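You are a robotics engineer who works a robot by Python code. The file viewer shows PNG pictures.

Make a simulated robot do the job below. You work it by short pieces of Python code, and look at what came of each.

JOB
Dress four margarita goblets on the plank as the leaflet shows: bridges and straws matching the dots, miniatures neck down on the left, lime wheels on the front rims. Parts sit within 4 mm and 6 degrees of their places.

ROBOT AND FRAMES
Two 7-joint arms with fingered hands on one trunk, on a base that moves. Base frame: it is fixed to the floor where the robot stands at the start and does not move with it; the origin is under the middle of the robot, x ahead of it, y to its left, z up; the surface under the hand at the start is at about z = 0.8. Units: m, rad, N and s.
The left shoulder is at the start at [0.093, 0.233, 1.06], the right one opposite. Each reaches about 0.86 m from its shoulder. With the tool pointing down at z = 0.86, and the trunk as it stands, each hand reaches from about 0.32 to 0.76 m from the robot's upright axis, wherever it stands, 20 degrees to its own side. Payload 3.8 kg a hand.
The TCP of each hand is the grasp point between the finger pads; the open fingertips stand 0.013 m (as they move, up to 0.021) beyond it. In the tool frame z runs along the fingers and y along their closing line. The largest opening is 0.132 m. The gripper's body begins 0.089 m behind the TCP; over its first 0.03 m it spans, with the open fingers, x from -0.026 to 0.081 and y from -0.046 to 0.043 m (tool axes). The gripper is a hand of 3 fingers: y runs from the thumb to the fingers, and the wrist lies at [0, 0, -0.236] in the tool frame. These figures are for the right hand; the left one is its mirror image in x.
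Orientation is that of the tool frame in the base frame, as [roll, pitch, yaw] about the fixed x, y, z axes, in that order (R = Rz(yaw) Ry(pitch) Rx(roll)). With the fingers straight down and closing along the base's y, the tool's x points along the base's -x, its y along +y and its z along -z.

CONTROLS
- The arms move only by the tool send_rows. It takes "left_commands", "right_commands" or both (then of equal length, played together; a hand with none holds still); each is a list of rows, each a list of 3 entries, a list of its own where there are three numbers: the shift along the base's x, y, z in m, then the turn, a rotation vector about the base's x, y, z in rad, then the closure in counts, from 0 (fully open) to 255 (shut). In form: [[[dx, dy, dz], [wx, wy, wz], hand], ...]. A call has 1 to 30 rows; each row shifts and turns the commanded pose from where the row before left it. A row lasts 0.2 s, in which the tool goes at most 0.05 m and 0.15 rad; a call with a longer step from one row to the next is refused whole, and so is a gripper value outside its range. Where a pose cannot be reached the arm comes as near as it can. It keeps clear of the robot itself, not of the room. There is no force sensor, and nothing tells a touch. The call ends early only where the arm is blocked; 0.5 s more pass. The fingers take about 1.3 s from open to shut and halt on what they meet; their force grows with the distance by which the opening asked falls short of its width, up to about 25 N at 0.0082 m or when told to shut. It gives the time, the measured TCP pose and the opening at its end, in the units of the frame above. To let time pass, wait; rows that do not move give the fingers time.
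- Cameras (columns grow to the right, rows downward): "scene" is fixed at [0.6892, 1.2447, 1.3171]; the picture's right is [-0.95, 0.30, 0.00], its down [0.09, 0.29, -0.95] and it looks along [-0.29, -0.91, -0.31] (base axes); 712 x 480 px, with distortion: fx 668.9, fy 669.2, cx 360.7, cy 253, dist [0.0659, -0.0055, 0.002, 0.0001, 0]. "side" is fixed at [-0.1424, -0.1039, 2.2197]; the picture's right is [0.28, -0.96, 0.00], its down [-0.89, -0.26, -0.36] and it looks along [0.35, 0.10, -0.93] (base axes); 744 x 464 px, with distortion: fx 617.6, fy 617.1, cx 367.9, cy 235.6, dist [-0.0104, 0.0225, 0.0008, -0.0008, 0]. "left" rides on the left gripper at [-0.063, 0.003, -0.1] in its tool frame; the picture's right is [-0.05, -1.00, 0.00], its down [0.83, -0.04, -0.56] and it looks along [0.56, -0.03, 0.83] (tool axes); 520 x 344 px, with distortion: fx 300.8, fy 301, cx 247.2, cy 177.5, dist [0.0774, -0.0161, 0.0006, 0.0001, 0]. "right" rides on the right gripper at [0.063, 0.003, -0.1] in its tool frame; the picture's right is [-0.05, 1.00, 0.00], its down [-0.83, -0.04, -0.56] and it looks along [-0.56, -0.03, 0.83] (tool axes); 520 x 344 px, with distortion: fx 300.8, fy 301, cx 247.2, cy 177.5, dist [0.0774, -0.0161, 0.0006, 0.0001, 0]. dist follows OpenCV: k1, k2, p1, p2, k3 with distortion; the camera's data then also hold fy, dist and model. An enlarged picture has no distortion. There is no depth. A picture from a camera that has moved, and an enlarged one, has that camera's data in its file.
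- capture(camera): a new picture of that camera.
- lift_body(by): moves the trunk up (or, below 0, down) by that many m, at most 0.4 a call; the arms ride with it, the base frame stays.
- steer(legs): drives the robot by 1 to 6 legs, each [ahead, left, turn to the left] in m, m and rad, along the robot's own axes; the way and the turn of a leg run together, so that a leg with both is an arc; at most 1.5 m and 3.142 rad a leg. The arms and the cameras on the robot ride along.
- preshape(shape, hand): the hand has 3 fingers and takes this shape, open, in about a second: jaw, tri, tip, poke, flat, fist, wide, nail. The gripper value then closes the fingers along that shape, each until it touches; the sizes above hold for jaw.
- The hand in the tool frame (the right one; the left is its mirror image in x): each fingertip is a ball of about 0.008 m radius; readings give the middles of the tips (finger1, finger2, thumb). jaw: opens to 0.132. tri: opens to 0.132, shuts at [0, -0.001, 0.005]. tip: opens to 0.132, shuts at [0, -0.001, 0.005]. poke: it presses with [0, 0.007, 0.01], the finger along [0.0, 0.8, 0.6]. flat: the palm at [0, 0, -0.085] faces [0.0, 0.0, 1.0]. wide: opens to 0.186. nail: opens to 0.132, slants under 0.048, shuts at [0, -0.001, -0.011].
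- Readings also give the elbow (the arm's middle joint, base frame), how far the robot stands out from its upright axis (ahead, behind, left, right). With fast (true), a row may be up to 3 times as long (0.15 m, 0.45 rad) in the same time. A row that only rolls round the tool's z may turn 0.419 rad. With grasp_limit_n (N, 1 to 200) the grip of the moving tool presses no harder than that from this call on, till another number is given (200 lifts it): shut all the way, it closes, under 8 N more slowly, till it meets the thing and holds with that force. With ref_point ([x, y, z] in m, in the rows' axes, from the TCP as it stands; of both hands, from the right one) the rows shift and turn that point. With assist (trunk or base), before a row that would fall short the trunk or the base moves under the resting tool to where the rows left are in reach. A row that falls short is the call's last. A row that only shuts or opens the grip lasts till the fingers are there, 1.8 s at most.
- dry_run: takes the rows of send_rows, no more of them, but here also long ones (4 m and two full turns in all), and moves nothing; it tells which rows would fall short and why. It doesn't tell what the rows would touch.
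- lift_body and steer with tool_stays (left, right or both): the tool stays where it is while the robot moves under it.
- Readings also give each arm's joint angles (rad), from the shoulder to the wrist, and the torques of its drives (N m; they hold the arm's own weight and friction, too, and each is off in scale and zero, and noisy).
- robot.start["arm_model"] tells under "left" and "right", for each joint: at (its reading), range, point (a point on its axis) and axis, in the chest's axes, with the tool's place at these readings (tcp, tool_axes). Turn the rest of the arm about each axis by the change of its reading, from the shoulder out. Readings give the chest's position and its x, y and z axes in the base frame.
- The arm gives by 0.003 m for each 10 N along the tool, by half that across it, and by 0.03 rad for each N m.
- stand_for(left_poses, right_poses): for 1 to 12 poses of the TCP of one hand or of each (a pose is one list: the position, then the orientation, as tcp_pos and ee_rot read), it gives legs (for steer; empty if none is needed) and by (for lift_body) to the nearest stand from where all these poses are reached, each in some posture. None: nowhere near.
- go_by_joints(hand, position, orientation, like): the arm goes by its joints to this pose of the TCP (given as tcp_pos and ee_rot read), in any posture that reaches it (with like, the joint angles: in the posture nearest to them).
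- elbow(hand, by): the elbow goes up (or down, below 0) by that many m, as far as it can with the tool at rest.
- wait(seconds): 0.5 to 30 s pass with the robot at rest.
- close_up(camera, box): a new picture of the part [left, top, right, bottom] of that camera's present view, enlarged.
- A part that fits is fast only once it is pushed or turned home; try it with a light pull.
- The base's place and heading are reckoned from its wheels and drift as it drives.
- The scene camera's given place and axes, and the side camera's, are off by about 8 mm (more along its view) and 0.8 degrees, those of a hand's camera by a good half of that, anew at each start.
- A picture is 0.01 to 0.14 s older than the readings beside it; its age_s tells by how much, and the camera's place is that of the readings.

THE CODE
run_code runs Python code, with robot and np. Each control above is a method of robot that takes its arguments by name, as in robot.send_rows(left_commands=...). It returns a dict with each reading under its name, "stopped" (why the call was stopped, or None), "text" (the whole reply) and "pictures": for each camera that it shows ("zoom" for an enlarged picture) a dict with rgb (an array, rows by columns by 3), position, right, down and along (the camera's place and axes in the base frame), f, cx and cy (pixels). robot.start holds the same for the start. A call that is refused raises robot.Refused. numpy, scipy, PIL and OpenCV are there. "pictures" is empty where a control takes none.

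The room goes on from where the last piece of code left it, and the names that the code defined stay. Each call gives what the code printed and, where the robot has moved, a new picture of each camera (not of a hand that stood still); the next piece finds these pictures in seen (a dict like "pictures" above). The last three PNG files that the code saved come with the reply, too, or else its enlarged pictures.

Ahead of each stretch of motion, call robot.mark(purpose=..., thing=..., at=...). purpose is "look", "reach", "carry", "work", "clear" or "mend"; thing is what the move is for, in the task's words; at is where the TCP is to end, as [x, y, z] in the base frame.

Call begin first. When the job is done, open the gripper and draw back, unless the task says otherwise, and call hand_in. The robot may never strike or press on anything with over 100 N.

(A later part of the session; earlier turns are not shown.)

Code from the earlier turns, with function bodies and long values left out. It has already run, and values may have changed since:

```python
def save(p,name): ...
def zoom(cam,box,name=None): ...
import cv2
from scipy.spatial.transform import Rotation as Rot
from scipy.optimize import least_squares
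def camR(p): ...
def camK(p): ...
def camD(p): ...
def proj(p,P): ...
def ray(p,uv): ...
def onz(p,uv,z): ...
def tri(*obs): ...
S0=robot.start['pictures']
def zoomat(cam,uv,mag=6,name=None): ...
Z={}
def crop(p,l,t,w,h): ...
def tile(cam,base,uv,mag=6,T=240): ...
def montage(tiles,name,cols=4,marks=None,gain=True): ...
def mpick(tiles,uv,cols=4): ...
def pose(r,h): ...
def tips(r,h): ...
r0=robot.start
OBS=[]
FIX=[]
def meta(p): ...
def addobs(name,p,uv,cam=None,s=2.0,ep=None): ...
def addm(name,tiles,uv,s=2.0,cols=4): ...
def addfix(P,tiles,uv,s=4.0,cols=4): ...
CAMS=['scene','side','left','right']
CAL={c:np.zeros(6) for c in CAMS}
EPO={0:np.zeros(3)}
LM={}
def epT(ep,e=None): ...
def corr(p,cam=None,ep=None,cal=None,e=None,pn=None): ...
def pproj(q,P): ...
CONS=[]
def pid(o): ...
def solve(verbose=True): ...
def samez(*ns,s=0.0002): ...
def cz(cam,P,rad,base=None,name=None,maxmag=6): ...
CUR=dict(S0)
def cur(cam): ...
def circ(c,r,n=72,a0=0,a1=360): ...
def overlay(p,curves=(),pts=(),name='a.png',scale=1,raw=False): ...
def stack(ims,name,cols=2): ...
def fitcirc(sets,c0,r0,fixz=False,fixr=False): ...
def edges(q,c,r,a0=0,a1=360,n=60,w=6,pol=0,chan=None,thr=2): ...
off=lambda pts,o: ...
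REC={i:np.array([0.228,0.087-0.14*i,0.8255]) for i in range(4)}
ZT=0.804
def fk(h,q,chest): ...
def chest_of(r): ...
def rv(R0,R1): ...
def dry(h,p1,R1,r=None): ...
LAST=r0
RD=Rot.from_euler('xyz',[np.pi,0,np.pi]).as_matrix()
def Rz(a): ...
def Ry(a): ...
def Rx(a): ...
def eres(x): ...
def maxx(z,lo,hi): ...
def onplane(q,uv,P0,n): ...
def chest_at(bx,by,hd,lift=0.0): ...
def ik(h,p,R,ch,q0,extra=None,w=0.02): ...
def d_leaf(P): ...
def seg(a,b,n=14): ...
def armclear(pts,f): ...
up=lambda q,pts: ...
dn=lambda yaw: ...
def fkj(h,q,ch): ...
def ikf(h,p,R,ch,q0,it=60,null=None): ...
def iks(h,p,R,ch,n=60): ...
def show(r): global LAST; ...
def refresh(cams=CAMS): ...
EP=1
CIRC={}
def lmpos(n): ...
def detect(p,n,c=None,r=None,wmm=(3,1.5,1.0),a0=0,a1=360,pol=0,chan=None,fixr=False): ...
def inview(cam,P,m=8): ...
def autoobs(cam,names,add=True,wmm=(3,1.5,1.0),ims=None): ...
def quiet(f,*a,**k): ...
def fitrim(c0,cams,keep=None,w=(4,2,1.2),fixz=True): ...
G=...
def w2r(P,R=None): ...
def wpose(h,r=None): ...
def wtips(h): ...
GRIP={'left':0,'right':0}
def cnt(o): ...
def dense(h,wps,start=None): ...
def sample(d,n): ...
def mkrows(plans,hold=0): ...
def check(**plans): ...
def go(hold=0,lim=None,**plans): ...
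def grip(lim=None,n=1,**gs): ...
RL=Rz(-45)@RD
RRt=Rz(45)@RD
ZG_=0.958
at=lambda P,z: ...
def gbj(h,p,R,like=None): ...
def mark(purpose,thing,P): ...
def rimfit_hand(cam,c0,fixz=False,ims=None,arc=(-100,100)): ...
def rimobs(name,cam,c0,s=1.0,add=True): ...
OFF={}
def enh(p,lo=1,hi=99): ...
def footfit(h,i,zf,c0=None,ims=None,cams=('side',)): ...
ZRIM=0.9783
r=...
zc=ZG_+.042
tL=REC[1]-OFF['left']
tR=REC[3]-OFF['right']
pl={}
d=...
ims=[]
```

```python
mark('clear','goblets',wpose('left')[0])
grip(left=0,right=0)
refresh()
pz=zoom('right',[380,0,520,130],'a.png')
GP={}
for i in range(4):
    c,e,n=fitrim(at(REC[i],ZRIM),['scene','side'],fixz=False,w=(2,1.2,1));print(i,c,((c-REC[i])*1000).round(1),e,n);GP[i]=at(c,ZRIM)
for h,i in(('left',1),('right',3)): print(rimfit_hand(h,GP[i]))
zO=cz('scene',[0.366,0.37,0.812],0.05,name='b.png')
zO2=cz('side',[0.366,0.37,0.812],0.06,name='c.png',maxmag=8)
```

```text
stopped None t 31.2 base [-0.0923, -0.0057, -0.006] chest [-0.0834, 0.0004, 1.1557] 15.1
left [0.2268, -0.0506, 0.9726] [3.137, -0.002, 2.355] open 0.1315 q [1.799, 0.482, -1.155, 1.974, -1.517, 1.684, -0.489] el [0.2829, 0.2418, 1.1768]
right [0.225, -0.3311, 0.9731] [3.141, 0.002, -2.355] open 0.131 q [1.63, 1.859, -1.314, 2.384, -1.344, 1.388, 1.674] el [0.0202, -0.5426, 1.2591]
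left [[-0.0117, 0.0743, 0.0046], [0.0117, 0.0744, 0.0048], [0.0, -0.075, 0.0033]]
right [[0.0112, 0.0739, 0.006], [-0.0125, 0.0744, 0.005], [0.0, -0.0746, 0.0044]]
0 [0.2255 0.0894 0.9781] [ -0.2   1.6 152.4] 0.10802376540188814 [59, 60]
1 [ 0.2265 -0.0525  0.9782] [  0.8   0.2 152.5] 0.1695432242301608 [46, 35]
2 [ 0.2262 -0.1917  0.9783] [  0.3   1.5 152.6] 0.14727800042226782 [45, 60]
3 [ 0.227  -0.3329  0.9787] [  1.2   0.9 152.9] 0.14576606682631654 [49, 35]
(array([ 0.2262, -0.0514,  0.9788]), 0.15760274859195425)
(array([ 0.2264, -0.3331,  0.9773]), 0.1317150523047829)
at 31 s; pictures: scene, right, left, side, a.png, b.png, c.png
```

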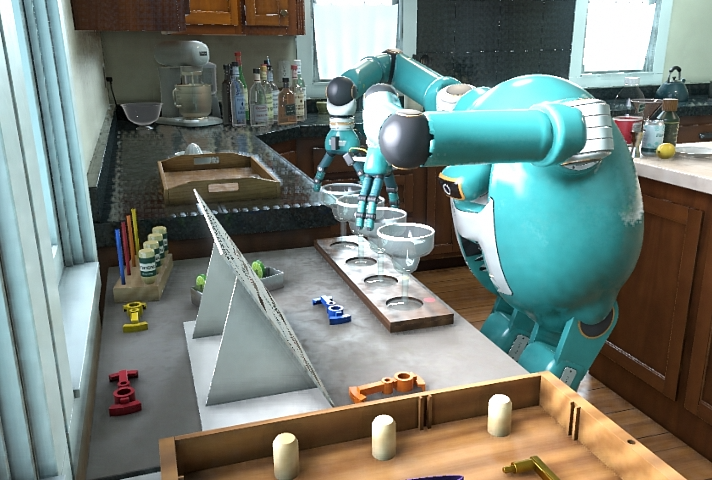

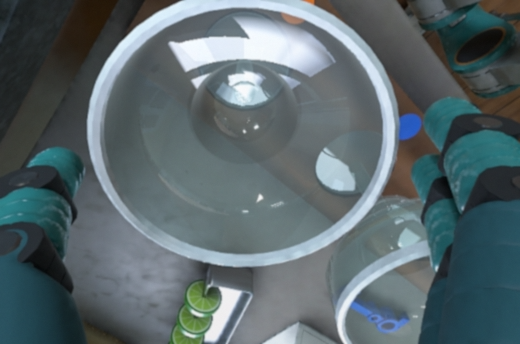

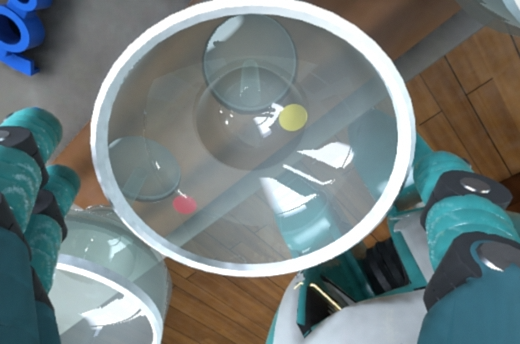

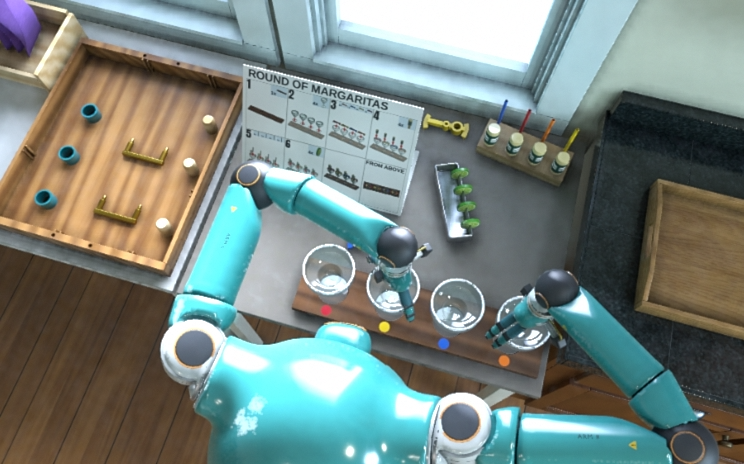

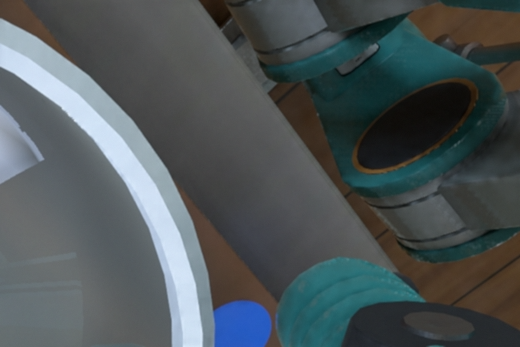

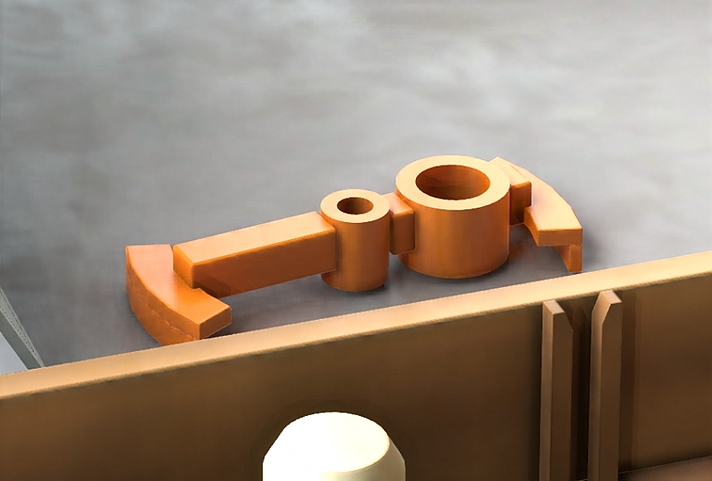

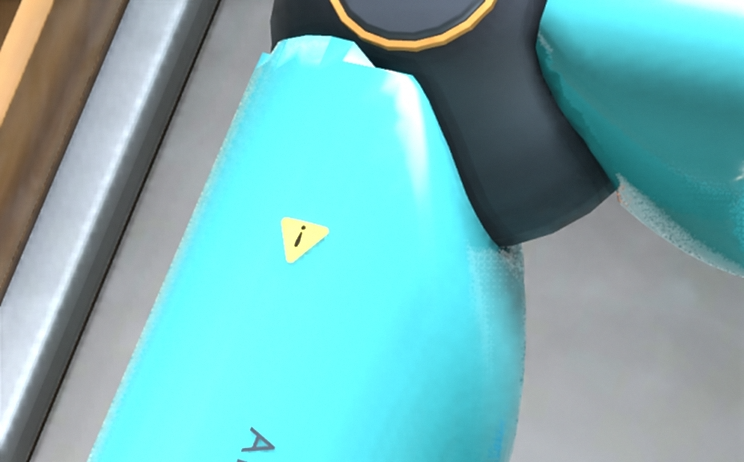

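```python
q=corr(zO);oS=LM['oS'];oB=np.array([0.3372,0.3660,0.8229]);u=(oS-oB)/np.linalg.norm(oS-oB);n=np.array([-u[1],u[0],0])
loc=lambda P:np.c_[(np.atleast_2d(P)-oS)@u,(np.atleast_2d(P)-oS)@n,np.atleast_2d(P)[:,2]-ZT]*1000
print('bar side',loc(onplane(q,[(335,232),(335,270),(192,265),(192,288),(413,213),(413,250),(531,183),(531,207)],oS+0.006*n,n)).round(1))
print('saddle side',loc(onplane(q,[(538,232),(538,245),(582,229),(582,244),(582,271),(570,273),(570,246),(230,308),(231,322),(200,324),(200,339)],oS+0.0205*n,n)).round(1))
qb=corr(Z['l_blue'],'left',0);bS=LM['bS'];ub=(LM['bS']-LM['bB']);ub/=np.linalg.norm(ub);nb=np.array([-ub[1],ub[0],0])
locb=lambda P:np.c_[(P-bS)@ub,(P-bS)@nb]*1000
print('top',locb(onz(qb,[(295,162),(295,204),(449,160),(445,201),(74,165),(75,207),(97,188),(210,188),(228,187),(296,187)],0.8219)).round(1))
print('saddle',locb(onz(qb,[(430,100),(476,87),(412,234),(450,249),(481,150),(92,110),(51,94),(53,255),(91,240),(37,175)],0.8149)).round(1))
def chest_at(bx,by,hd,lift=0.1):
    pit=np.interp(lift,[0,.1],[29.07,15.05]);cp=np.array([np.interp(lift,[0,.1],[.0459,.0072]),0,np.interp(lift,[0,.1],[1.0495,1.1558])])
    return Rz(hd)@cp+[bx,by,0],Rz(hd)@Ry(pit)
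def d_body(P,ch):
    L=(np.atleast_2d(P)-ch[0])@ch[1];c=L-[-.005,0,-.1853];ax=np.array([.2,.2,.285]);k=np.linalg.norm(c/ax,axis=1)
    d1=(k-1)*k/np.linalg.norm(c/ax**2,axis=1)
    f=np.abs(L-[.13,0,-.045])-[.045,.04,.035];d2=np.linalg.norm(np.maximum(f,0),axis=1)-.018
    d3=np.minimum(*[np.linalg.norm(L-[.02,s*.21,.012],axis=1)-.075 for s in(1,-1)])
    return np.minimum(np.minimum(d1,d2),d3)
gob=np.vstack([circ(at(GP[i],z),r,36) for i in range(4) for z,r in((.99,.056),(.978,.056),(.945,.055))]);edge=np.c_[np.full(60,.122),np.linspace(-.46,.45,60),np.full(60,.804)]
plk=np.c_[np.full(60,.155),np.linspace(-.41,.17,60),np.full(60,.826)]
def best(h,P,R,ch,q0,up=0.0):
    o=iks(h,P,R,ch,25);o=[x for x in o if x[0][5]>0 and x[0][0]>1.0]
    if not o: return 'none'
    q,pts,m=max(o,key=lambda x:min(x[2],0.15)+3*min(0.05,armclear(x[1],d_leaf)))
    return q.round(2),'el',pts[3].round(3),'m',round(m,2),'leaf',round(armclear(pts,d_leaf),3),'hand-body',round((d_body(seg(np.array(P),pts[5]),ch)-.045).min(),3)
Pyel=np.array([0.739,-0.035,0.823]);Pred=np.array([0.7563,0.215,0.823])
for st in [(-.025,.0,-50),(-.03,.03,-55),(-.03,-.02,-55)]:
    ch=chest_at(*st);print(st,'gob',d_body(gob,ch).min().round(3),'edge',d_body(np.r_[edge,plk],ch).min().round(3))
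    for nm,P,yaw in [('red',Pred,-90),('yel',Pyel,-90),('yelput',at(GP[1],.99)-[0,.029,0],90),('or',[.394,.376,.823],10),('orput',at(GP[3],.99)-[0,.029,0],-90),('redput',at(GP[0],.99)-[0,.029,0],-90)]:
        print('  ',nm,*best('left',P,Rz(yaw)@RD,ch,None))
```

```text
bar side [[  9.1   6.   16.8]
 [  9.    6.    5.7]
 [ 50.6   6.   18. ]
 [ 50.6   6.   11.5]
 [-14.1   6.   16.4]
 [-14.3   6.    5.5]
 [-50.2   6.   16.1]
 [-50.4   6.    9. ]]
saddle side [[-43.6  20.5  10.3]
 [-43.7  20.5   6.4]
 [-57.2  20.5   7.7]
 [-57.4  20.5   3.2]
 [-57.7  20.5  -4.8]
 [-53.9  20.5  -4.4]
 [-53.6  20.5   3.6]
 [ 47.3  20.5  12.2]
 [ 47.   20.5   8.1]
 [ 55.8  20.5   9.9]
 [ 55.8  20.5   5.7]]
top [[  8.6   6.5]
 [  9.7  -5.1]
 [ 49.4   6.3]
 [ 50.1  -5. ]
 [-50.    6.8]
 [-49.7  -4.9]
 [-43.8   0.4]
 [-13.5  -0.2]
 [ -8.7  -0. ]
 [  9.5  -0.4]]
saddle [[ 44.1  20.2]
 [ 55.7  23.4]
 [ 44.6 -17.2]
 [ 55.9 -21.9]
 [ 59.8   6.4]
 [-45.   19.2]
 [-55.8  23.6]
 [-55.6 -21.5]
 [-44.9 -17.3]
 [-59.8   1.7]]
(-0.025, 0.0, -50) gob 0.028 edge 0.028
   red [ 1.25  1.66 -1.84  0.9  -0.79  1.05 -2.98] el [0.488 0.237 1.19 ] m 0.02 leaf 0.015 hand-body 0.499
   yel [1.8  0.6  2.41 0.94 1.19 1.17 2.94] el [ 0.461 -0.063  1.167] m 0.06 leaf 0.009 hand-body 0.491
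   yelput n o n e
   or [1.4  1.04 2.37 2.15 1.82 1.4  2.81] el [0.51  0.107 1.117] m 0.19 leaf 0.064 hand-body 0.251
   orput [ 1.65  0.41 -0.9   1.58 -1.73  1.93 -0.83] el [ 0.394 -0.135  1.126] m 0.08 leaf 0.199 hand-body 0.203
   redput n o n e
(-0.03, 0.03, -55) gob 0.025 edge 0.029
   red [1.44 0.95 2.2  0.95 1.59 1.38 2.48] el [0.508 0.059 1.117] m 0.37 leaf -0.017 hand-body 0.492
   yel [ 1.73  1.32 -2.28  0.95 -0.74  0.99 -2.53] el [0.514 0.099 1.204] m 0.28 leaf 0.021 hand-body 0.491
   yelput n o n e
   or [1.53 1.22 2.39 2.19 1.77 1.22 2.76] el [0.517 0.126 1.167] m 0.17 leaf 0.089 hand-body 0.238
   orput [ 2.38  0.57 -1.99  1.53 -0.88  1.11 -1.06] el [ 0.341 -0.111  1.342] m 0.57 leaf 0.34 hand-body 0.232
   redput n o n e
(-0.03, -0.02, -55) gob 0.032 edge 0.029
   red n o n e
   yel [ 1.79  1.42 -2.41  1.04 -0.69  0.93 -2.61] el [0.512 0.077 1.219] m 0.15 leaf 0.026 hand-body 0.479
   yelput n o n e
   or [2.   1.6  2.17 2.01 1.53 0.84 2.75] el [0.488 0.171 1.256] m 0.25 leaf 0.145 hand-body 0.275
   orput [ 2.05  0.75 -1.5   1.77 -1.29  1.41 -0.77] el [ 0.42  -0.137  1.267] m 0.6 leaf 0.254 hand-body 0.191
   redput n o n e
at 31 s; pictures: none, as the robot has not moved
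```

```python
CMD={}
def resync(*hs):
    for h in hs or('left','right'): CMD[h]=pose(LAST,h)
def wcmd(h):
    p,R=CMD[h];Rz_,t=epT(EP);return Rz_@p+t,Rz_@R
resync()
_dense=dense
def dense(h,wps,start=None): return _dense(h,wps,start or wcmd(h))
def go(hold=0,lim=None,k=0.35,**plans):
    rows,smp=mkrows(plans,hold);n=len(next(iter(rows.values())))
    for i in range(0,n,30):
        kw={h+'_commands':v[i:i+30] for h,v in rows.items()}
        if lim: kw['grasp_limit_n']=lim
        r=robot.send_rows(**kw)
        if r['stopped']: break
    for h in rows: GRIP[h]=rows[h][-1][2]
    show(r)
    for h in rows:
        p,R=wpose(h);tp,tR=smp[h][0][-1],smp[h][1][-1];e=p-tp;er=rv(tR,R)
        print('  err',h,(e*1000).round(1),np.degrees(er).round(2),'n',n)
        if r['stopped']: resync(h)
        else: CMD[h]=w2r(tp+k*e,Rot.from_rotvec(k*er).as_matrix()@tR)
    return r
def rel(h,d,**kw):
    p,R=wcmd(h);return dict(p=p+np.array(d,float),**kw)
CIRC['oB']=(oB,0.0098)
for n in 'byor':
    CIRC[n+'B']=(CIRC[n+'B'][0],0.0098);CIRC[n+'S']=(CIRC[n+'S'][0],0.0047)
def bridge_grasp(h,B,S,flip=False):
    u=(S-B);u[2]=0;u/=np.linalg.norm(u);a=np.degrees(np.arctan2(u[1],u[0]))
    yaw=a if h=='left' else a+180
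    if flip: yaw+=180
    return at(S+0.023*u,ZT+0.0185),Rz(yaw)@RD
pO,RO=bridge_grasp('left',oB,LM['oS']);pBl,RBl=bridge_grasp('right',LM['bB'],LM['bS'])
OPB=cnt(0.026)
pl=dict(left=[dict(p=at(wcmd('left')[0],1.035),b=.025,v=.025),dict(p=[.36,.17,1.03],R=Rz(-20)@RD,b=.08,g=90),dict(p=at(pO,.92),R=RO,g=OPB,b=.05),dict(p=pO+[0,0,.02],v=.02)],
        right=[dict(p=at(wcmd('right')[0],1.035),b=.025,v=.02),dict(p=[.37,-.12,1.035],R=Rz(80)@RD,b=.06,g=140),dict(p=at(pBl,.95),R=RBl,g=OPB,b=.04),dict(p=pBl+[0,0,.02],v=.02)])
rows,smp=mkrows(pl);print(np.linalg.norm(smp['left'][0]-smp['right'][0],axis=1).min())
mark('reach','blue and orange bridges',pBl)
if check(**pl): go(**pl)
print(LAST['left_fingertips'],LAST['right_fingertips'])
```

```text
0.2805062045475488
21 rows: every row is in reach
stopped None t 35.9 base [-0.0923, -0.0057, -0.006] chest [-0.0833, -0.0012, 1.1553] 15.2
left [0.389, 0.3755, 0.8411] [-3.139, -0.002, -2.99] open 0.0275 q [1.286, 1.391, -1.21, 1.677, -1.576, 1.309, -0.833] el [0.137, 0.5108, 1.155]
right [0.3643, 0.0093, 0.8444] [3.141, -0.003, -1.509] open 0.026 q [1.73, 0.552, -1.485, 1.574, -1.613, 1.349, 1.326] el [0.2822, -0.271, 1.1444]
  err left [ 0.1  1.  -1.4] [-0.16  0.09 -0.27] n 21
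  err right [0.8 1.  1.9] [-0.17  0.02  0.13] n 21
[[-0.0115, 0.0214, 0.0056], [0.012, 0.0203, 0.0056], [0.0003, -0.0219, 0.0041]] [[0.0124, 0.0205, 0.0048], [-0.0121, 0.0209, 0.0045], [0.0002, -0.0214, 0.0051]]
at 36 s; pictures: scene, right, left, side
```

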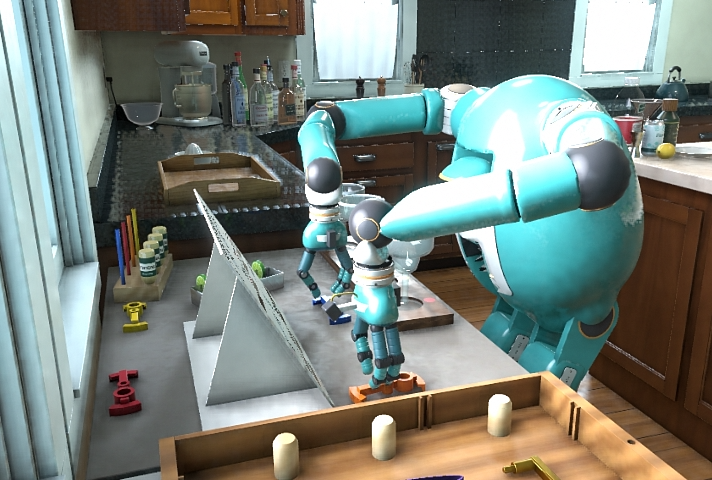

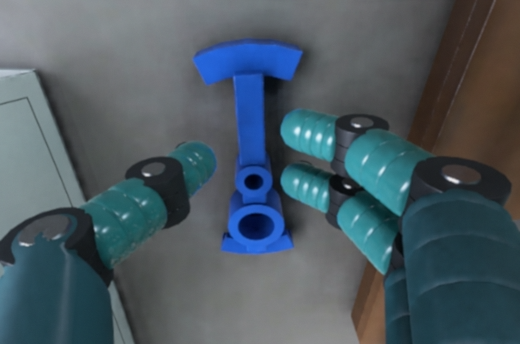

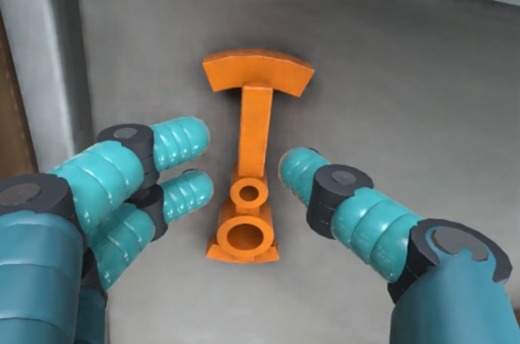

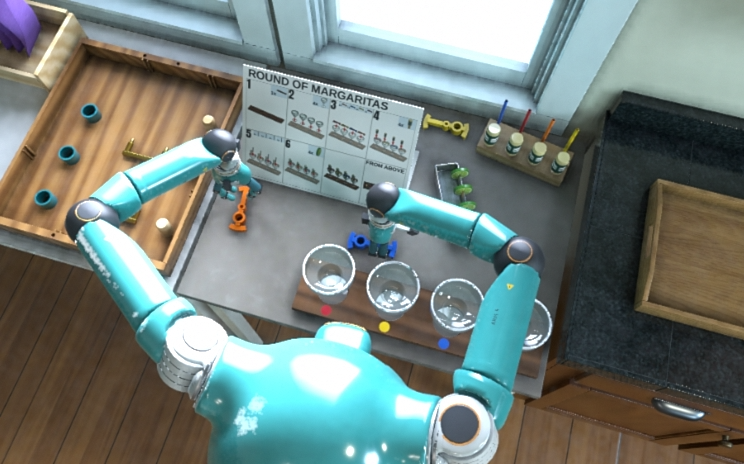

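```python
refresh()
def ringfit(cam,B,S,ims=None,wmm=(2.5,1.2,.6),fixz=True):
    "fit both ring holes; returns world B,S"
    p=cz(cam,(B+S)/2,0.034);q=corr(p);out=[]
    for c,r in((B,.0098),(S,.0047)):
        c=np.array(c,float);ppm=q['f']/((c-q['position'])@q['along'])/1000
        for k,w in enumerate(wmm):
            ee=edges(q,c,r,w=max(2.5,w*ppm),pol=1,thr=0.8)
            c,_,e=fitcirc([(q,ee)],c,r,True,True)
        c2,r2,e2=fitcirc([(q,ee)],c,r,True,False);out.append(c2);print('  ',cam,c2,'r',round(r2*1000,2),'e',round(e2,2),len(ee))
    if ims is not None: ims.append(overlay(p,[circ(out[0],.0098,36),circ(out[1],.0047,24)],name=None))
    print('   spacing',round(np.linalg.norm(out[0]-out[1])*1000,2))
    return out[0],out[1],p
ims=[]
for h,n,B,S in(('left','o',oB,LM['oS']),('right','b',LM['bB'],LM['bS'])):
    B2,S2,p=ringfit(h,B,S,ims);print(h,((B2-B)*1000).round(1),((S2-S)*1000).round(1))
    addobs(n+'B',p,proj(corr(p),B2)[0],h,s=1.5);addobs(n+'S',p,proj(corr(p),S2)[0],h,s=1.5)
quiet(autoobs,'side',['oB','oS','bB','bS'],wmm=(2,1))
stack(ims,'a.png')
CONS.append(lambda X:np.array([(X['oB'][2]-X['bB'][2])/.0002]+[(np.linalg.norm(X[n+'B']-X[n+'S'])-.029)/.00015 for n in 'boy']))
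_=solve(False);print(CAL,[LM[n] for n in('oB','oS','bB','bS')])
for h,n in(('left','o'),('right','b')):
    B2,S2,p=ringfit(h,LM[n+'B'],LM[n+'S']);P,R=bridge_grasp(h,B2,S2);pp,Rm=wpose(h);print(h,((P-pp)*1000).round(1),np.degrees(rv(Rm,R)).round(1))
```

```text
left [0.3388 0.3666 0.8229] r 9.72 e 0.22 10
   left [0.3668 0.3711 0.8232] r 4.77 e 0.18 24
   spacing 28.41
left [1.6 0.6 0. ] [0.5 0.4 0. ]
   right [0.3611 0.0595 0.8232] r 9.81 e 0.01 60
   right [0.3629 0.0304 0.8232] r 4.71 e 0.01 60
   spacing 29.12
right [ 0.  -0.6  0. ] [ 0.  -0.6  0. ]
rms 0.36384737124687166
ep 1 [ 0.0006 -0.0005  0.0019] [0.0005 0.0006 0.0013]
{'scene': array([ 0.0003, -0.008 , -0.0114,  0.0076,  0.0025,  0.0097]), 'side': array([-0.0002,  0.0003, -0.0091, -0.0007,  0.0006,  0.0009]), 'left': array([ 0.0002,  0.0011,  0.0028,  0.0038, -0.0051,  0.0079]), 'right': array([ 0.    ,  0.002 ,  0.    ,  0.0043, -0.0011,  0.0071])} [array([0.3375, 0.3666, 0.8225]), array([0.3662, 0.371 , 0.8227]), array([0.3611, 0.0601, 0.8226]), array([0.3629, 0.0311, 0.8226])]
   left [0.3378 0.3671 0.8225] r 9.8 e 0.18 16
   left [0.366  0.3706 0.8227] r 4.77 e 0.16 27
   spacing 28.36
left [ -0.1  -1.9 -18.6] [ 0.2 -0.1 -1.8]
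   right [0.3612 0.0601 0.8226] r 9.87 e 0.01 60
   right [0.363  0.0309 0.8226] r 4.74 e 0.01 60
   spacing 29.25
right [ -0.5  -1.1 -21.9] [ 0.2 -0.  -0.1]
at 36 s; pictures: a.png
```

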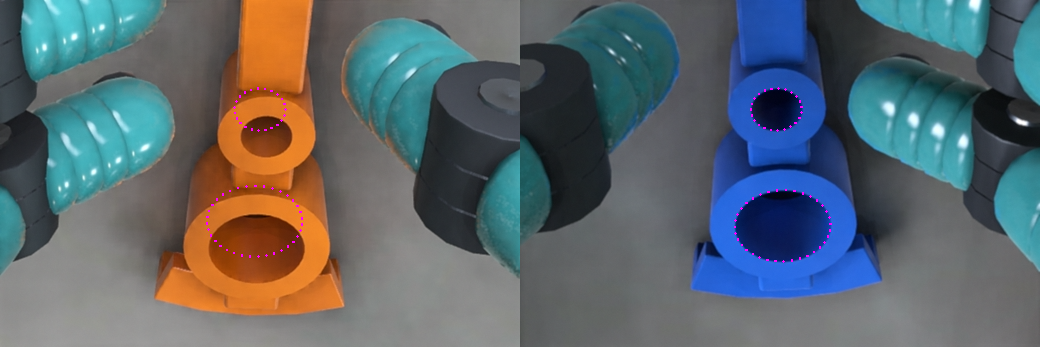

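```python
bad=[i for i,o in enumerate(OBS) if o['n'] in('oB','oS') and o['cam']=='left' and o['ep']==1]
for i in bad[::-1]: OBS.pop(i)
print([(o['n'],o['cam'],o['ep']) for o in OBS if o['n'] in('oB','oS')])
z1=cz('scene',[0.366,0.37,0.812],0.05);z2=cz('side',[0.366,0.37,0.812],0.06)
cs=[circ(LM['oB'],.0098,36),circ(LM['oS'],.0047,24)]
T=wtips('left')
zl=dict(CUR['left'])
stack([overlay(zO,cs,name=None),overlay(z1,cs,T,name=None),overlay(z2,cs,T,name=None),overlay(zl,cs,list(T)+[LM['lfBR']],name=None,scale=1.35)],'a.png')
print({k:v for k,v in CUR['left'].items() if k!='rgb'});print(LAST['left_tcp_pos'])
```

```text
[('oS', 'scene', 0), ('oS', 'left', 0), ('oB', 'side', 1), ('oS', 'side', 1)]
{'position': array([0.4495, 0.3881, 0.943 ]), 'right': array([ 0.2036, -0.9791,  0.0021]), 'down': array([-0.8121, -0.1678,  0.5589]), 'along': array([-0.5468, -0.1155, -0.8292]), 'f': 300.8, 'cx': 247.2, 'cy': 177.5, 'fy': 301.0, 'dist': array([ 0.0774, -0.0161,  0.0006,  0.0001,  0.    ]), 'model': 'radial', 'age_s': 0.021, 'cam': 'left', 'ep': 1}
[0.389, 0.3755, 0.8411]
at 36 s; pictures: a.png
```

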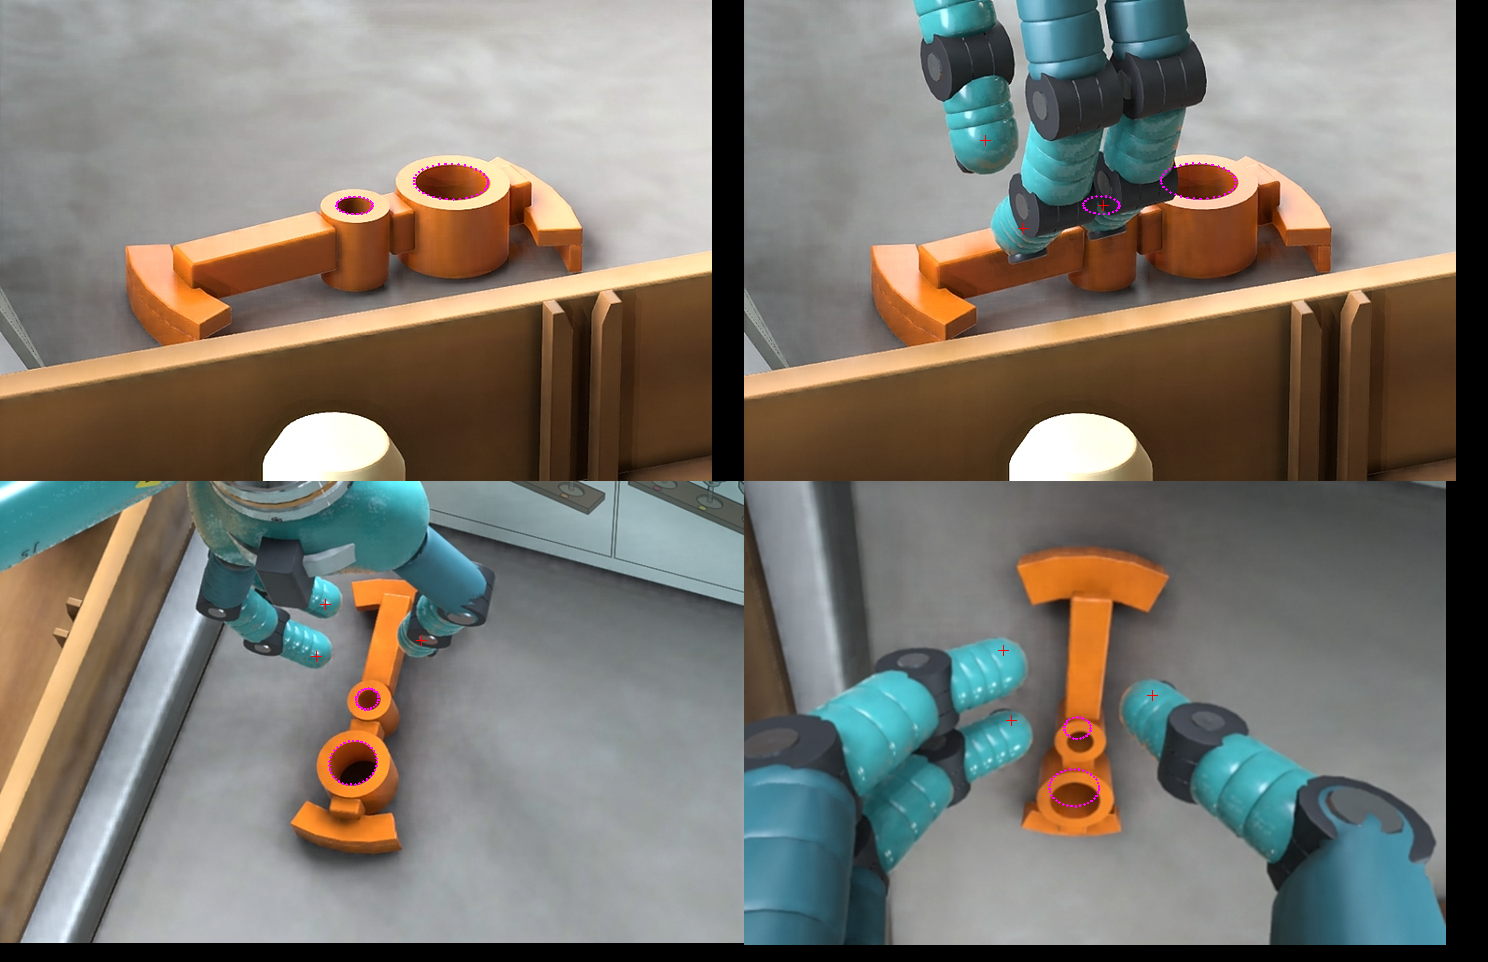

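```python
r=robot.capture(camera='left');print(r.keys());print(r['text'][:1500])
for h,sg in(('left',-1),('right',1)):
    p,R=pose(LAST,h)
    for src in(CUR[h],seen[h] if h in seen else CUR[h],robot.capture(camera=h)['pictures'][h]):
        print(h,R.T@(src['position']-p),R.T@src['along'],R.T@src['right'])
    p,R=pose(r0,h);src=S0[h];print(' start',R.T@(src['position']-p),R.T@src['along'],R.T@src['right'])
    print(' fk',fk(h,LAST[h+'_joint angles'],chest_of(LAST))[0],pose(LAST,h)[0])
```

```text
dict_keys(['stopped', 'text', 'taken', 'pictures'])
taken
left [-0.0615  0.0031 -0.102 ] [ 0.5563 -0.0294  0.8304] [-0.0534 -0.9986  0.0004]
left [-0.0615  0.0031 -0.102 ] [ 0.5563 -0.0294  0.8304] [-0.0534 -0.9986  0.0004]
left [-0.0615  0.0031 -0.102 ] [ 0.5563 -0.0294  0.8304] [-0.0534 -0.9986  0.0004]
 start [-0.0635  0.0028 -0.0998] [ 0.5552 -0.0314  0.8311] [-0.053  -0.9985 -0.0023]
 fk [0.3879 0.374  0.8416] [0.389  0.3755 0.8411]
right [ 0.0626  0.002  -0.0983] [-0.555  -0.029   0.8313] [-0.0519  0.9986  0.0001]
right [ 0.0626  0.002  -0.0983] [-0.555  -0.029   0.8313] [-0.0519  0.9986  0.0001]
right [ 0.0626  0.002  -0.0983] [-0.555  -0.029   0.8313] [-0.0519  0.9986  0.0001]
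 start [ 0.063   0.0028 -0.1006] [-0.5555 -0.0292  0.831 ] [-0.0526  0.9986 -0.    ]
 fk [0.3647 0.0081 0.8441] [0.3643 0.0093 0.8444]
at 36 s; pictures: none, as the robot has not moved
```

```python
MOUNT={}
for h,sg in(('left',-1),('right',1)):
    al=np.array([-sg*.5553,-.0292,.8311]);al/=np.linalg.norm(al);ri=np.array([-.0526,sg*.9986,0]);ri-=al*(ri@al);ri/=np.linalg.norm(ri)
    MOUNT[h]=(np.array([sg*.063,.0033,-.1]),np.array([ri,np.cross(al,ri),al]))
FUS={}
def tool_from_cam(h,p):
    t,Rc=MOUNT[h];M=camR(p).T@Rc;U,_,Vt=np.linalg.svd(M);R=U@Vt;return np.array(p['position'])-R@t,R
def setpose(h,p,tp,R):
    t,Rc=MOUNT[h];p['position']=tp+R@t;p['right'],p['down'],p['along']=Rc@R.T;return p
def refresh(cams=CAMS):
    for c in cams:
        p=robot.capture(camera=c)['pictures'][c];p['cam']=c;p['ep']=EP
        if c in MOUNT:
            a,Ra=tool_from_cam(c,p);b,Rb=pose(LAST,c);FUS[c]=((a+b)/2,Rot.from_rotvec(rv(Ra,Rb)/2).as_matrix()@Ra,LAST['time_s'])
            setpose(c,p,*FUS[c][:2])
        CUR[c]=p
_zoom=zoom
def zoom(cam,box,name=None):
    p=_zoom(cam,box,name);p['cam']=cam;p['ep']=EP
    if cam in MOUNT and cam in FUS and FUS[cam][2]==LAST['time_s']: setpose(cam,p,*FUS[cam][:2])
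    return p
def wpose(h,r=None):
    p,R=FUS[h][:2] if (r is None and h in FUS and FUS[h][2]==LAST['time_s']) else pose(r or LAST,h)
    Rz_,t=epT(EP);return Rz_@p+t,Rz_@R
refresh()
M5=[];mk=[]
for h in('left','right'):
    T=wtips(h)
    for i in range(3):
        q=corr(CUR[h]);t=tile(h,CUR[h],proj(q,T[i])[0],4.5);t['ep']=EP;M5.append(t);qq=corr(t)
        c=T[i];v=c-qq['position'];v/=np.linalg.norm(v);a=np.cross(v,[0,0,1]);a/=np.linalg.norm(a);b=np.cross(v,a);th=np.linspace(0,2*np.pi,13)[:-1]
        mk.append(proj(qq,np.r_[[c],c+.008*(np.outer(np.cos(th),a)+np.outer(np.sin(th),b))]))
montage(M5,'a.png',cols=3,marks=mk,gain=False);print([m[0].round(1) for m in mk])
```

```text
[array([120.8, 120.1]), array([120.5, 120.1]), array([120.9, 120.4]), array([120.5, 120.9]), array([120.4, 120.3]), array([120.7, 120.4])]
at 36 s; pictures: a.png
```

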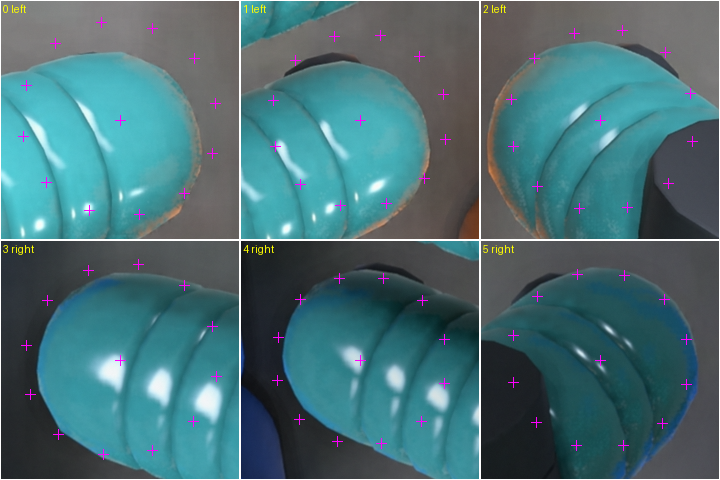

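```python
for o in FIX:
    if o['cam'] in MOUNT: o['s']=15
k=0
for h in('left','right'):
    p,R=FUS[h][:2];T=np.array(LAST[h+'_fingertips'])@R.T+p
    for i in range(3):
        uv=[(104,150),(104,148),(100,134),(135,130),(129,123),(125,120)][k]
        FIX.append(dict(P=T[i],cam=h,p=meta(M5[k]),uv=np.array(uv,float),ep=EP,s=7));k+=1
ims=[]
B2,S2,p=ringfit('left',LM['oB']+[-.0045,-.002,0],LM['oS']+[-.004,-.0015,0],ims);print((B2-LM['oB'])*1000,(S2-LM['oS'])*1000);stack(ims,'a.png')
addobs('oB',p,proj(corr(p),B2)[0],'left',s=1.5);addobs('oS',p,proj(corr(p),S2)[0],'left',s=1.5)
import inspect
PNS=np.array([.0007]*3+[.0012]*3)
def solve(verbose=True):
    names=sorted({o['n'] for o in OBS})
    names=[n for n in names if len({pid(o) for o in OBS if o['n']==n})>1 or n in LM]
    for n in names:
        if n not in LM: LM[n]=tri(*[(corr(o['p'],o['cam'],o['ep']),o['uv']) for o in OBS if o['n']==n])[0]
    ob=[o for o in OBS if o['n'] in names];eps=[e for e in EPO if e!=0]
    pics=sorted({pid(o) for o in ob if o['cam'] in MOUNT})
    for o in ob+FIX:
        if 'nn' not in o: o['nn']=cv2.undistortPoints(o['uv'].reshape(1,1,2),camK(o['p']),camD(o['p'])).ravel()
    views=sorted({pid(o)+(o['ep'],) for o in ob});vi=np.array([views.index(pid(o)+(o['ep'],)) for o in ob]);vo=[ob[list(vi).index(i)] for i in range(len(views))]
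    ni=np.array([names.index(o['n']) for o in ob]);NN=np.array([o['nn'] for o in ob]);Wt=np.array([o['p']['f']/o['s'] for o in ob]);X0=np.array([LM[n] for n in names])
    x0=np.r_[np.concatenate([CAL[c] for c in CAMS]),np.ravel([EPO[e] for e in eps]),np.zeros(6*len(pics)),X0.ravel()]
    def unpack(x):
        cal={c:x[6*i:6*i+6] for i,c in enumerate(CAMS)};k=24;E={0:np.zeros(3)}
        for e in eps: E[e]=x[k:k+3];k+=3
        PN={}
        for q in pics: PN[q]=x[k:k+6];k+=6
        return cal,E,PN,x[k:].reshape(-1,3)
    def res(x,det=False):
        cal,E,PN,XA=unpack(x);X=dict(zip(names,XA))
        qs=[corr(o['p'],o['cam'],o['ep'],cal[o['cam']],E[o['ep']],PN.get(pid(o))) for o in vo]
        Rs=np.array([camR(q) for q in qs]);ts=np.array([q['position'] for q in qs])
        c=np.einsum('nij,nj->ni',Rs[vi],XA[ni]-ts[vi]);r=[((c[:,:2]/c[:,2:]-NN)*Wt[:,None]).ravel()]
        for o in FIX:
            q=corr(o['p'],o['cam'],o['ep'],cal[o['cam']],E[o['ep']]);Rz_,t=epT(o['ep'],E[o['ep']])
            r.append((pproj(q,Rz_@o['P']+t)-o['uv'])/o['s'])
        if det: return np.concatenate(r).reshape(-1,2)
        for c in CAMS: r.append(cal[c]/(np.array([.006,.006,.012,.010,.010,.010]) if c in('scene','side') else np.array([.0035,.0035,.006,.006,.006,.006])))
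        for e in eps: r.append(E[e]/np.array([.02,.02,.03]))
        for q in pics: r.append(PN[q]/PNS)
        for f in CONS: r.append(np.atleast_1d(f(X)))
        r.append((XA-X0).ravel())
        return np.concatenate(r)
    s=least_squares(res,x0,x_scale=0.01,loss='soft_l1',f_scale=2.0,max_nfev=15)
    cal,E,PN,XA=unpack(s.x);CAL.update(cal);EPO.update(E);LM.update(dict(zip(names,XA)))
    sd_=unpack(np.sqrt(np.diag(np.linalg.inv(s.jac.T@s.jac))));r=res(s.x,True);print('rms',np.sqrt(np.mean(r**2)).round(3))
    for o,e in zip(ob+FIX,r):
        if np.linalg.norm(e)>2.5: print('  big',o.get('n','fix'),o['cam'],o['ep'],e*o['s'])
    for c in CAMS: print(c,CAL[c],sd_[0][c] if verbose else '')
    if verbose:
        for n,sd in zip(names,sd_[3]): print(n,LM[n],sd)
        for q in pics: print(q[0],np.round(q[1:],2),(PN[q]*1000).round(1))
    for e in eps: print('ep',e,EPO[e],sd_[1][e])
solve()
```

```text
left [0.3324 0.3654 0.8225] r 10.03 e 0.01 60
   left [0.3618 0.3692 0.8227] r 4.84 e 0.01 60
   spacing 29.69
[-5.1307 -1.2546  0.    ] [-4.3413 -1.7201  0.    ]
rms 0.364
scene [ 0.0011 -0.0091 -0.0061  0.0068  0.0015  0.0099] [0.0025 0.0017 0.0023 0.0013 0.002  0.0013]
side [ 0.0001  0.0008 -0.0038 -0.0003  0.0008 -0.0001] [0.003  0.0029 0.002  0.0021 0.0022 0.0018]
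left [ 0.0016 -0.0014  0.0038  0.     -0.0048  0.0068] [0.0005 0.0005 0.0008 0.0025 0.002  0.0018]
right [-0.0007  0.0016  0.0016  0.0036  0.0008  0.0066] [0.0004 0.0004 0.0009 0.0016 0.002  0.0017]
G1 [0.2026 0.3183 0.9611] [0.0008 0.0009 0.0008]
G3 [ 0.3588 -0.315   0.9624] [0.0009 0.0008 0.001 ]
bB [0.3615 0.0596 0.823 ] [0.0006 0.0007 0.0007]
bS [0.3633 0.0306 0.823 ] [0.0006 0.0007 0.0007]
dotR [0.1722 0.087  0.8256] [0.0007 0.0008 0.0008]
dotY [ 0.1724 -0.053   0.8255] [0.0007 0.0009 0.0008]
lfBR [ 0.4579 -0.0151  0.8059] [0.0007 0.0007 0.0011]
lfBase [ 0.6501 -0.0144  0.8041] [0.0009 0.001  0.0009]
lfTL [0.607  0.4057 1.0655] [0.001  0.0012 0.0008]
lfTR [ 0.6079 -0.015   1.0656] [0.0008 0.001  0.0008]
oB [0.3373 0.3649 0.823 ] [0.0008 0.0009 0.0007]
oS [0.3661 0.3687 0.823 ] [0.0008 0.0009 0.0007]
pFL [0.2857 0.1667 0.8255] [0.0007 0.0008 0.0008]
pFLb [0.2856 0.1673 0.8042] [0.0008 0.0009 0.001 ]
pFR [ 0.2869 -0.4127  0.8255] [0.0013 0.0013 0.0008]
pNL [0.1567 0.1668 0.8255] [0.0009 0.001  0.0008]
rec0 [0.2265 0.0871 0.8255] [0.0006 0.0008 0.0008]
rec1 [ 0.2266 -0.053   0.8255] [0.0007 0.0008 0.0008]
rec2 [ 0.2268 -0.193   0.8255] [0.0008 0.0009 0.0008]
rec3 [ 0.2268 -0.3331  0.8255] [0.001  0.0011 0.0008]
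stB [ 0.758  -0.1917  0.9552] [0.0011 0.0011 0.0008]
stO [ 0.7366 -0.3097  0.9552] [0.0012 0.0011 0.0008]
stY [ 0.7262 -0.3691  0.9553] [0.0013 0.0012 0.0009]
yB [ 0.7388 -0.0925  0.823 ] [0.0011 0.0011 0.0007]
yS [ 0.7387 -0.0635  0.823 ] [0.001  0.0011 0.0007]
left [0.25 0.28 1.06] [ 0.2  0.4  0.  -0.1  0.1  0. ]
left [0.4  0.1  1.17] [-0.1  0.1 -0.2 -0.   0.2  0. ]
left [0.45 0.39 0.94] [ 0.3 -0.6  0.1  0.3  0.1 -0. ]
left [0.49 0.1  1.18] [-0.6  0.4  0.7 -0.3 -0.7  0.1]
right [ 0.15 -0.21  1.23] [ 0.   0.   0.4  0.7 -0.2  0. ]
right [ 0.24 -0.21  1.23] [ 0.1  0.4 -0.  -0.6  0.2  0.4]
right [ 0.31 -0.36  1.06] [ 0. -0. -0.  0.  0.  0.]
right [ 0.37 -0.05  0.94] [ 0.4  0.  -0.1 -0.   0.2 -0. ]
ep 1 [0.0009 0.     0.0014] [0.0006 0.0008 0.0015]
at 36 s; pictures: a.png
```

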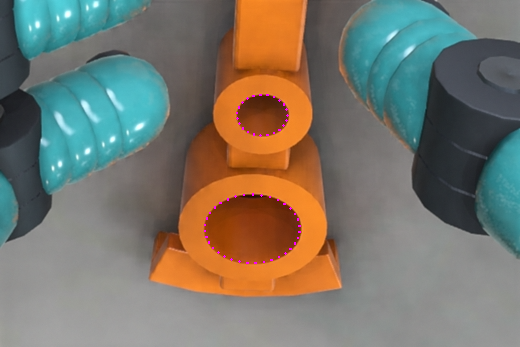

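```python
for i in range(4): REC[i]=LM['rec%d'%i].copy()
pl={}
for h,n in(('left','o'),('right','b')):
    B2,S2,p=ringfit(h,LM[n+'B'],LM[n+'S']);P,R=bridge_grasp(h,B2,S2);pp,Rm=wpose(h);pc,Rc=wcmd(h)
    print(h,((P-pp)*1000).round(1),np.degrees(rv(Rm,R)).round(1),'cmd-fused',((pc-pp)*1000).round(1))
    d=P-pp;d[2]=P[2]-(pp[2]+pc[2])/2
    Rn=Rot.from_rotvec([0,0,rv(Rm,R)[2]]).as_matrix()@Rc
    pl[h]=[dict(p=pc+d*[1,1,.3],R=Rn,v=.008,b=.003),dict(p=pc+d,v=.008)]
mark('reach','blue and orange bridges',pl['right'][-1]['p'])
go(**pl)
grip(lim=12,left=255,right=255)
refresh()
ims=[]
for h,n in(('left','o'),('right','b')):
    B2,S2,p=ringfit(h,LM[n+'B'],LM[n+'S'],ims);pp,Rm=wpose(h);print(h,'moved',((B2-LM[n+'B'])*1000).round(1),((S2-LM[n+'S'])*1000).round(1),'in tool',Rm.T@(B2-pp),Rm.T@(S2-pp))
stack(ims,'a.png');cz('scene',[0.375,0.37,0.815],0.05,name='b.png')
```

```text
left [0.3363 0.365  0.823 ] r 9.84 e 0.01 60
   left [0.3651 0.3688 0.823 ] r 4.75 e 0.01 60
   spacing 29.11
left [ -0.6  -3.6 -19.7] [ 0.2 -0.1 -1.3] cmd-fused [ 0.7 -0.4 -0.1]
   right [0.3613 0.06   0.823 ] r 9.79 e 0.01 60
   right [0.3631 0.031  0.823 ] r 4.7 e 0.01 60
   spacing 29.04
right [ -1.2  -1.6 -21. ] [ 0.2 -0.  -0.1] cmd-fused [-1.1 -0.9 -0.4]
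stopped None t 36.9 base [-0.0923, -0.0057, -0.006] chest [-0.0832, -0.0013, 1.1553] 15.2
left [0.3889, 0.3688, 0.8229] [-3.137, -0.004, -3.011] open 0.0275 q [1.264, 1.363, -1.22, 1.67, -1.604, 1.279, -0.838] el [0.1377, 0.5076, 1.1444]
right [0.3632, 0.0077, 0.8207] [3.141, -0.003, -1.51] open 0.026 q [1.696, 0.539, -1.506, 1.562, -1.644, 1.321, 1.326] el [0.2813, -0.271, 1.1346]
  err left [ 0.6 -2.4  0.5] [-0.23  0.16 -0.08] n 3
  err right [ 0.6  0.7 -1.6] [-0.11  0.02  0.12] n 3
stopped None t 38.4 base [-0.0923, -0.0057, -0.006] chest [-0.0833, -0.0012, 1.1553] 15.2
left [0.3888, 0.369, 0.8229] [-3.137, -0.004, -3.011] open 0.0102 q [1.264, 1.363, -1.22, 1.67, -1.604, 1.279, -0.838] el [0.1377, 0.5076, 1.1444]
right [0.3632, 0.0077, 0.821] [3.141, -0.004, -1.51] open 0.0086 q [1.698, 0.539, -1.506, 1.562, -1.644, 1.321, 1.326] el [0.2813, -0.271, 1.1346]
left [[-0.0117, 0.0122, 0.0048], [0.0116, 0.0123, 0.0052], [0.0003, -0.0124, 0.0028]]
right [[0.0125, 0.0122, 0.0046], [-0.0118, 0.0129, 0.0051], [0.0001, -0.012, 0.0037]]
   left [0.3362 0.3636 0.823 ] r 9.92 e 0.06 60
   left [0.3653 0.3669 0.823 ] r 4.79 e 0.02 60
   spacing 29.32
left moved [-1.1 -1.3  0. ] [-0.7 -1.8  0. ] in tool [0.0527 0.0011 0.0002] [0.0234 0.0006 0.0001]
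   right [0.3613 0.0591 0.823 ] r 9.73 e 0.06 60
   right [0.363  0.0303 0.823 ] r 4.68 e 0.03 60
   spacing 28.87
right moved [-0.2 -0.5  0. ] [-0.3 -0.3  0. ] in tool [-0.0513  0.0002 -0.002 ] [-0.0224  0.0003 -0.0019]
at 38 s; pictures: scene, right, left, side, a.png, b.png
```

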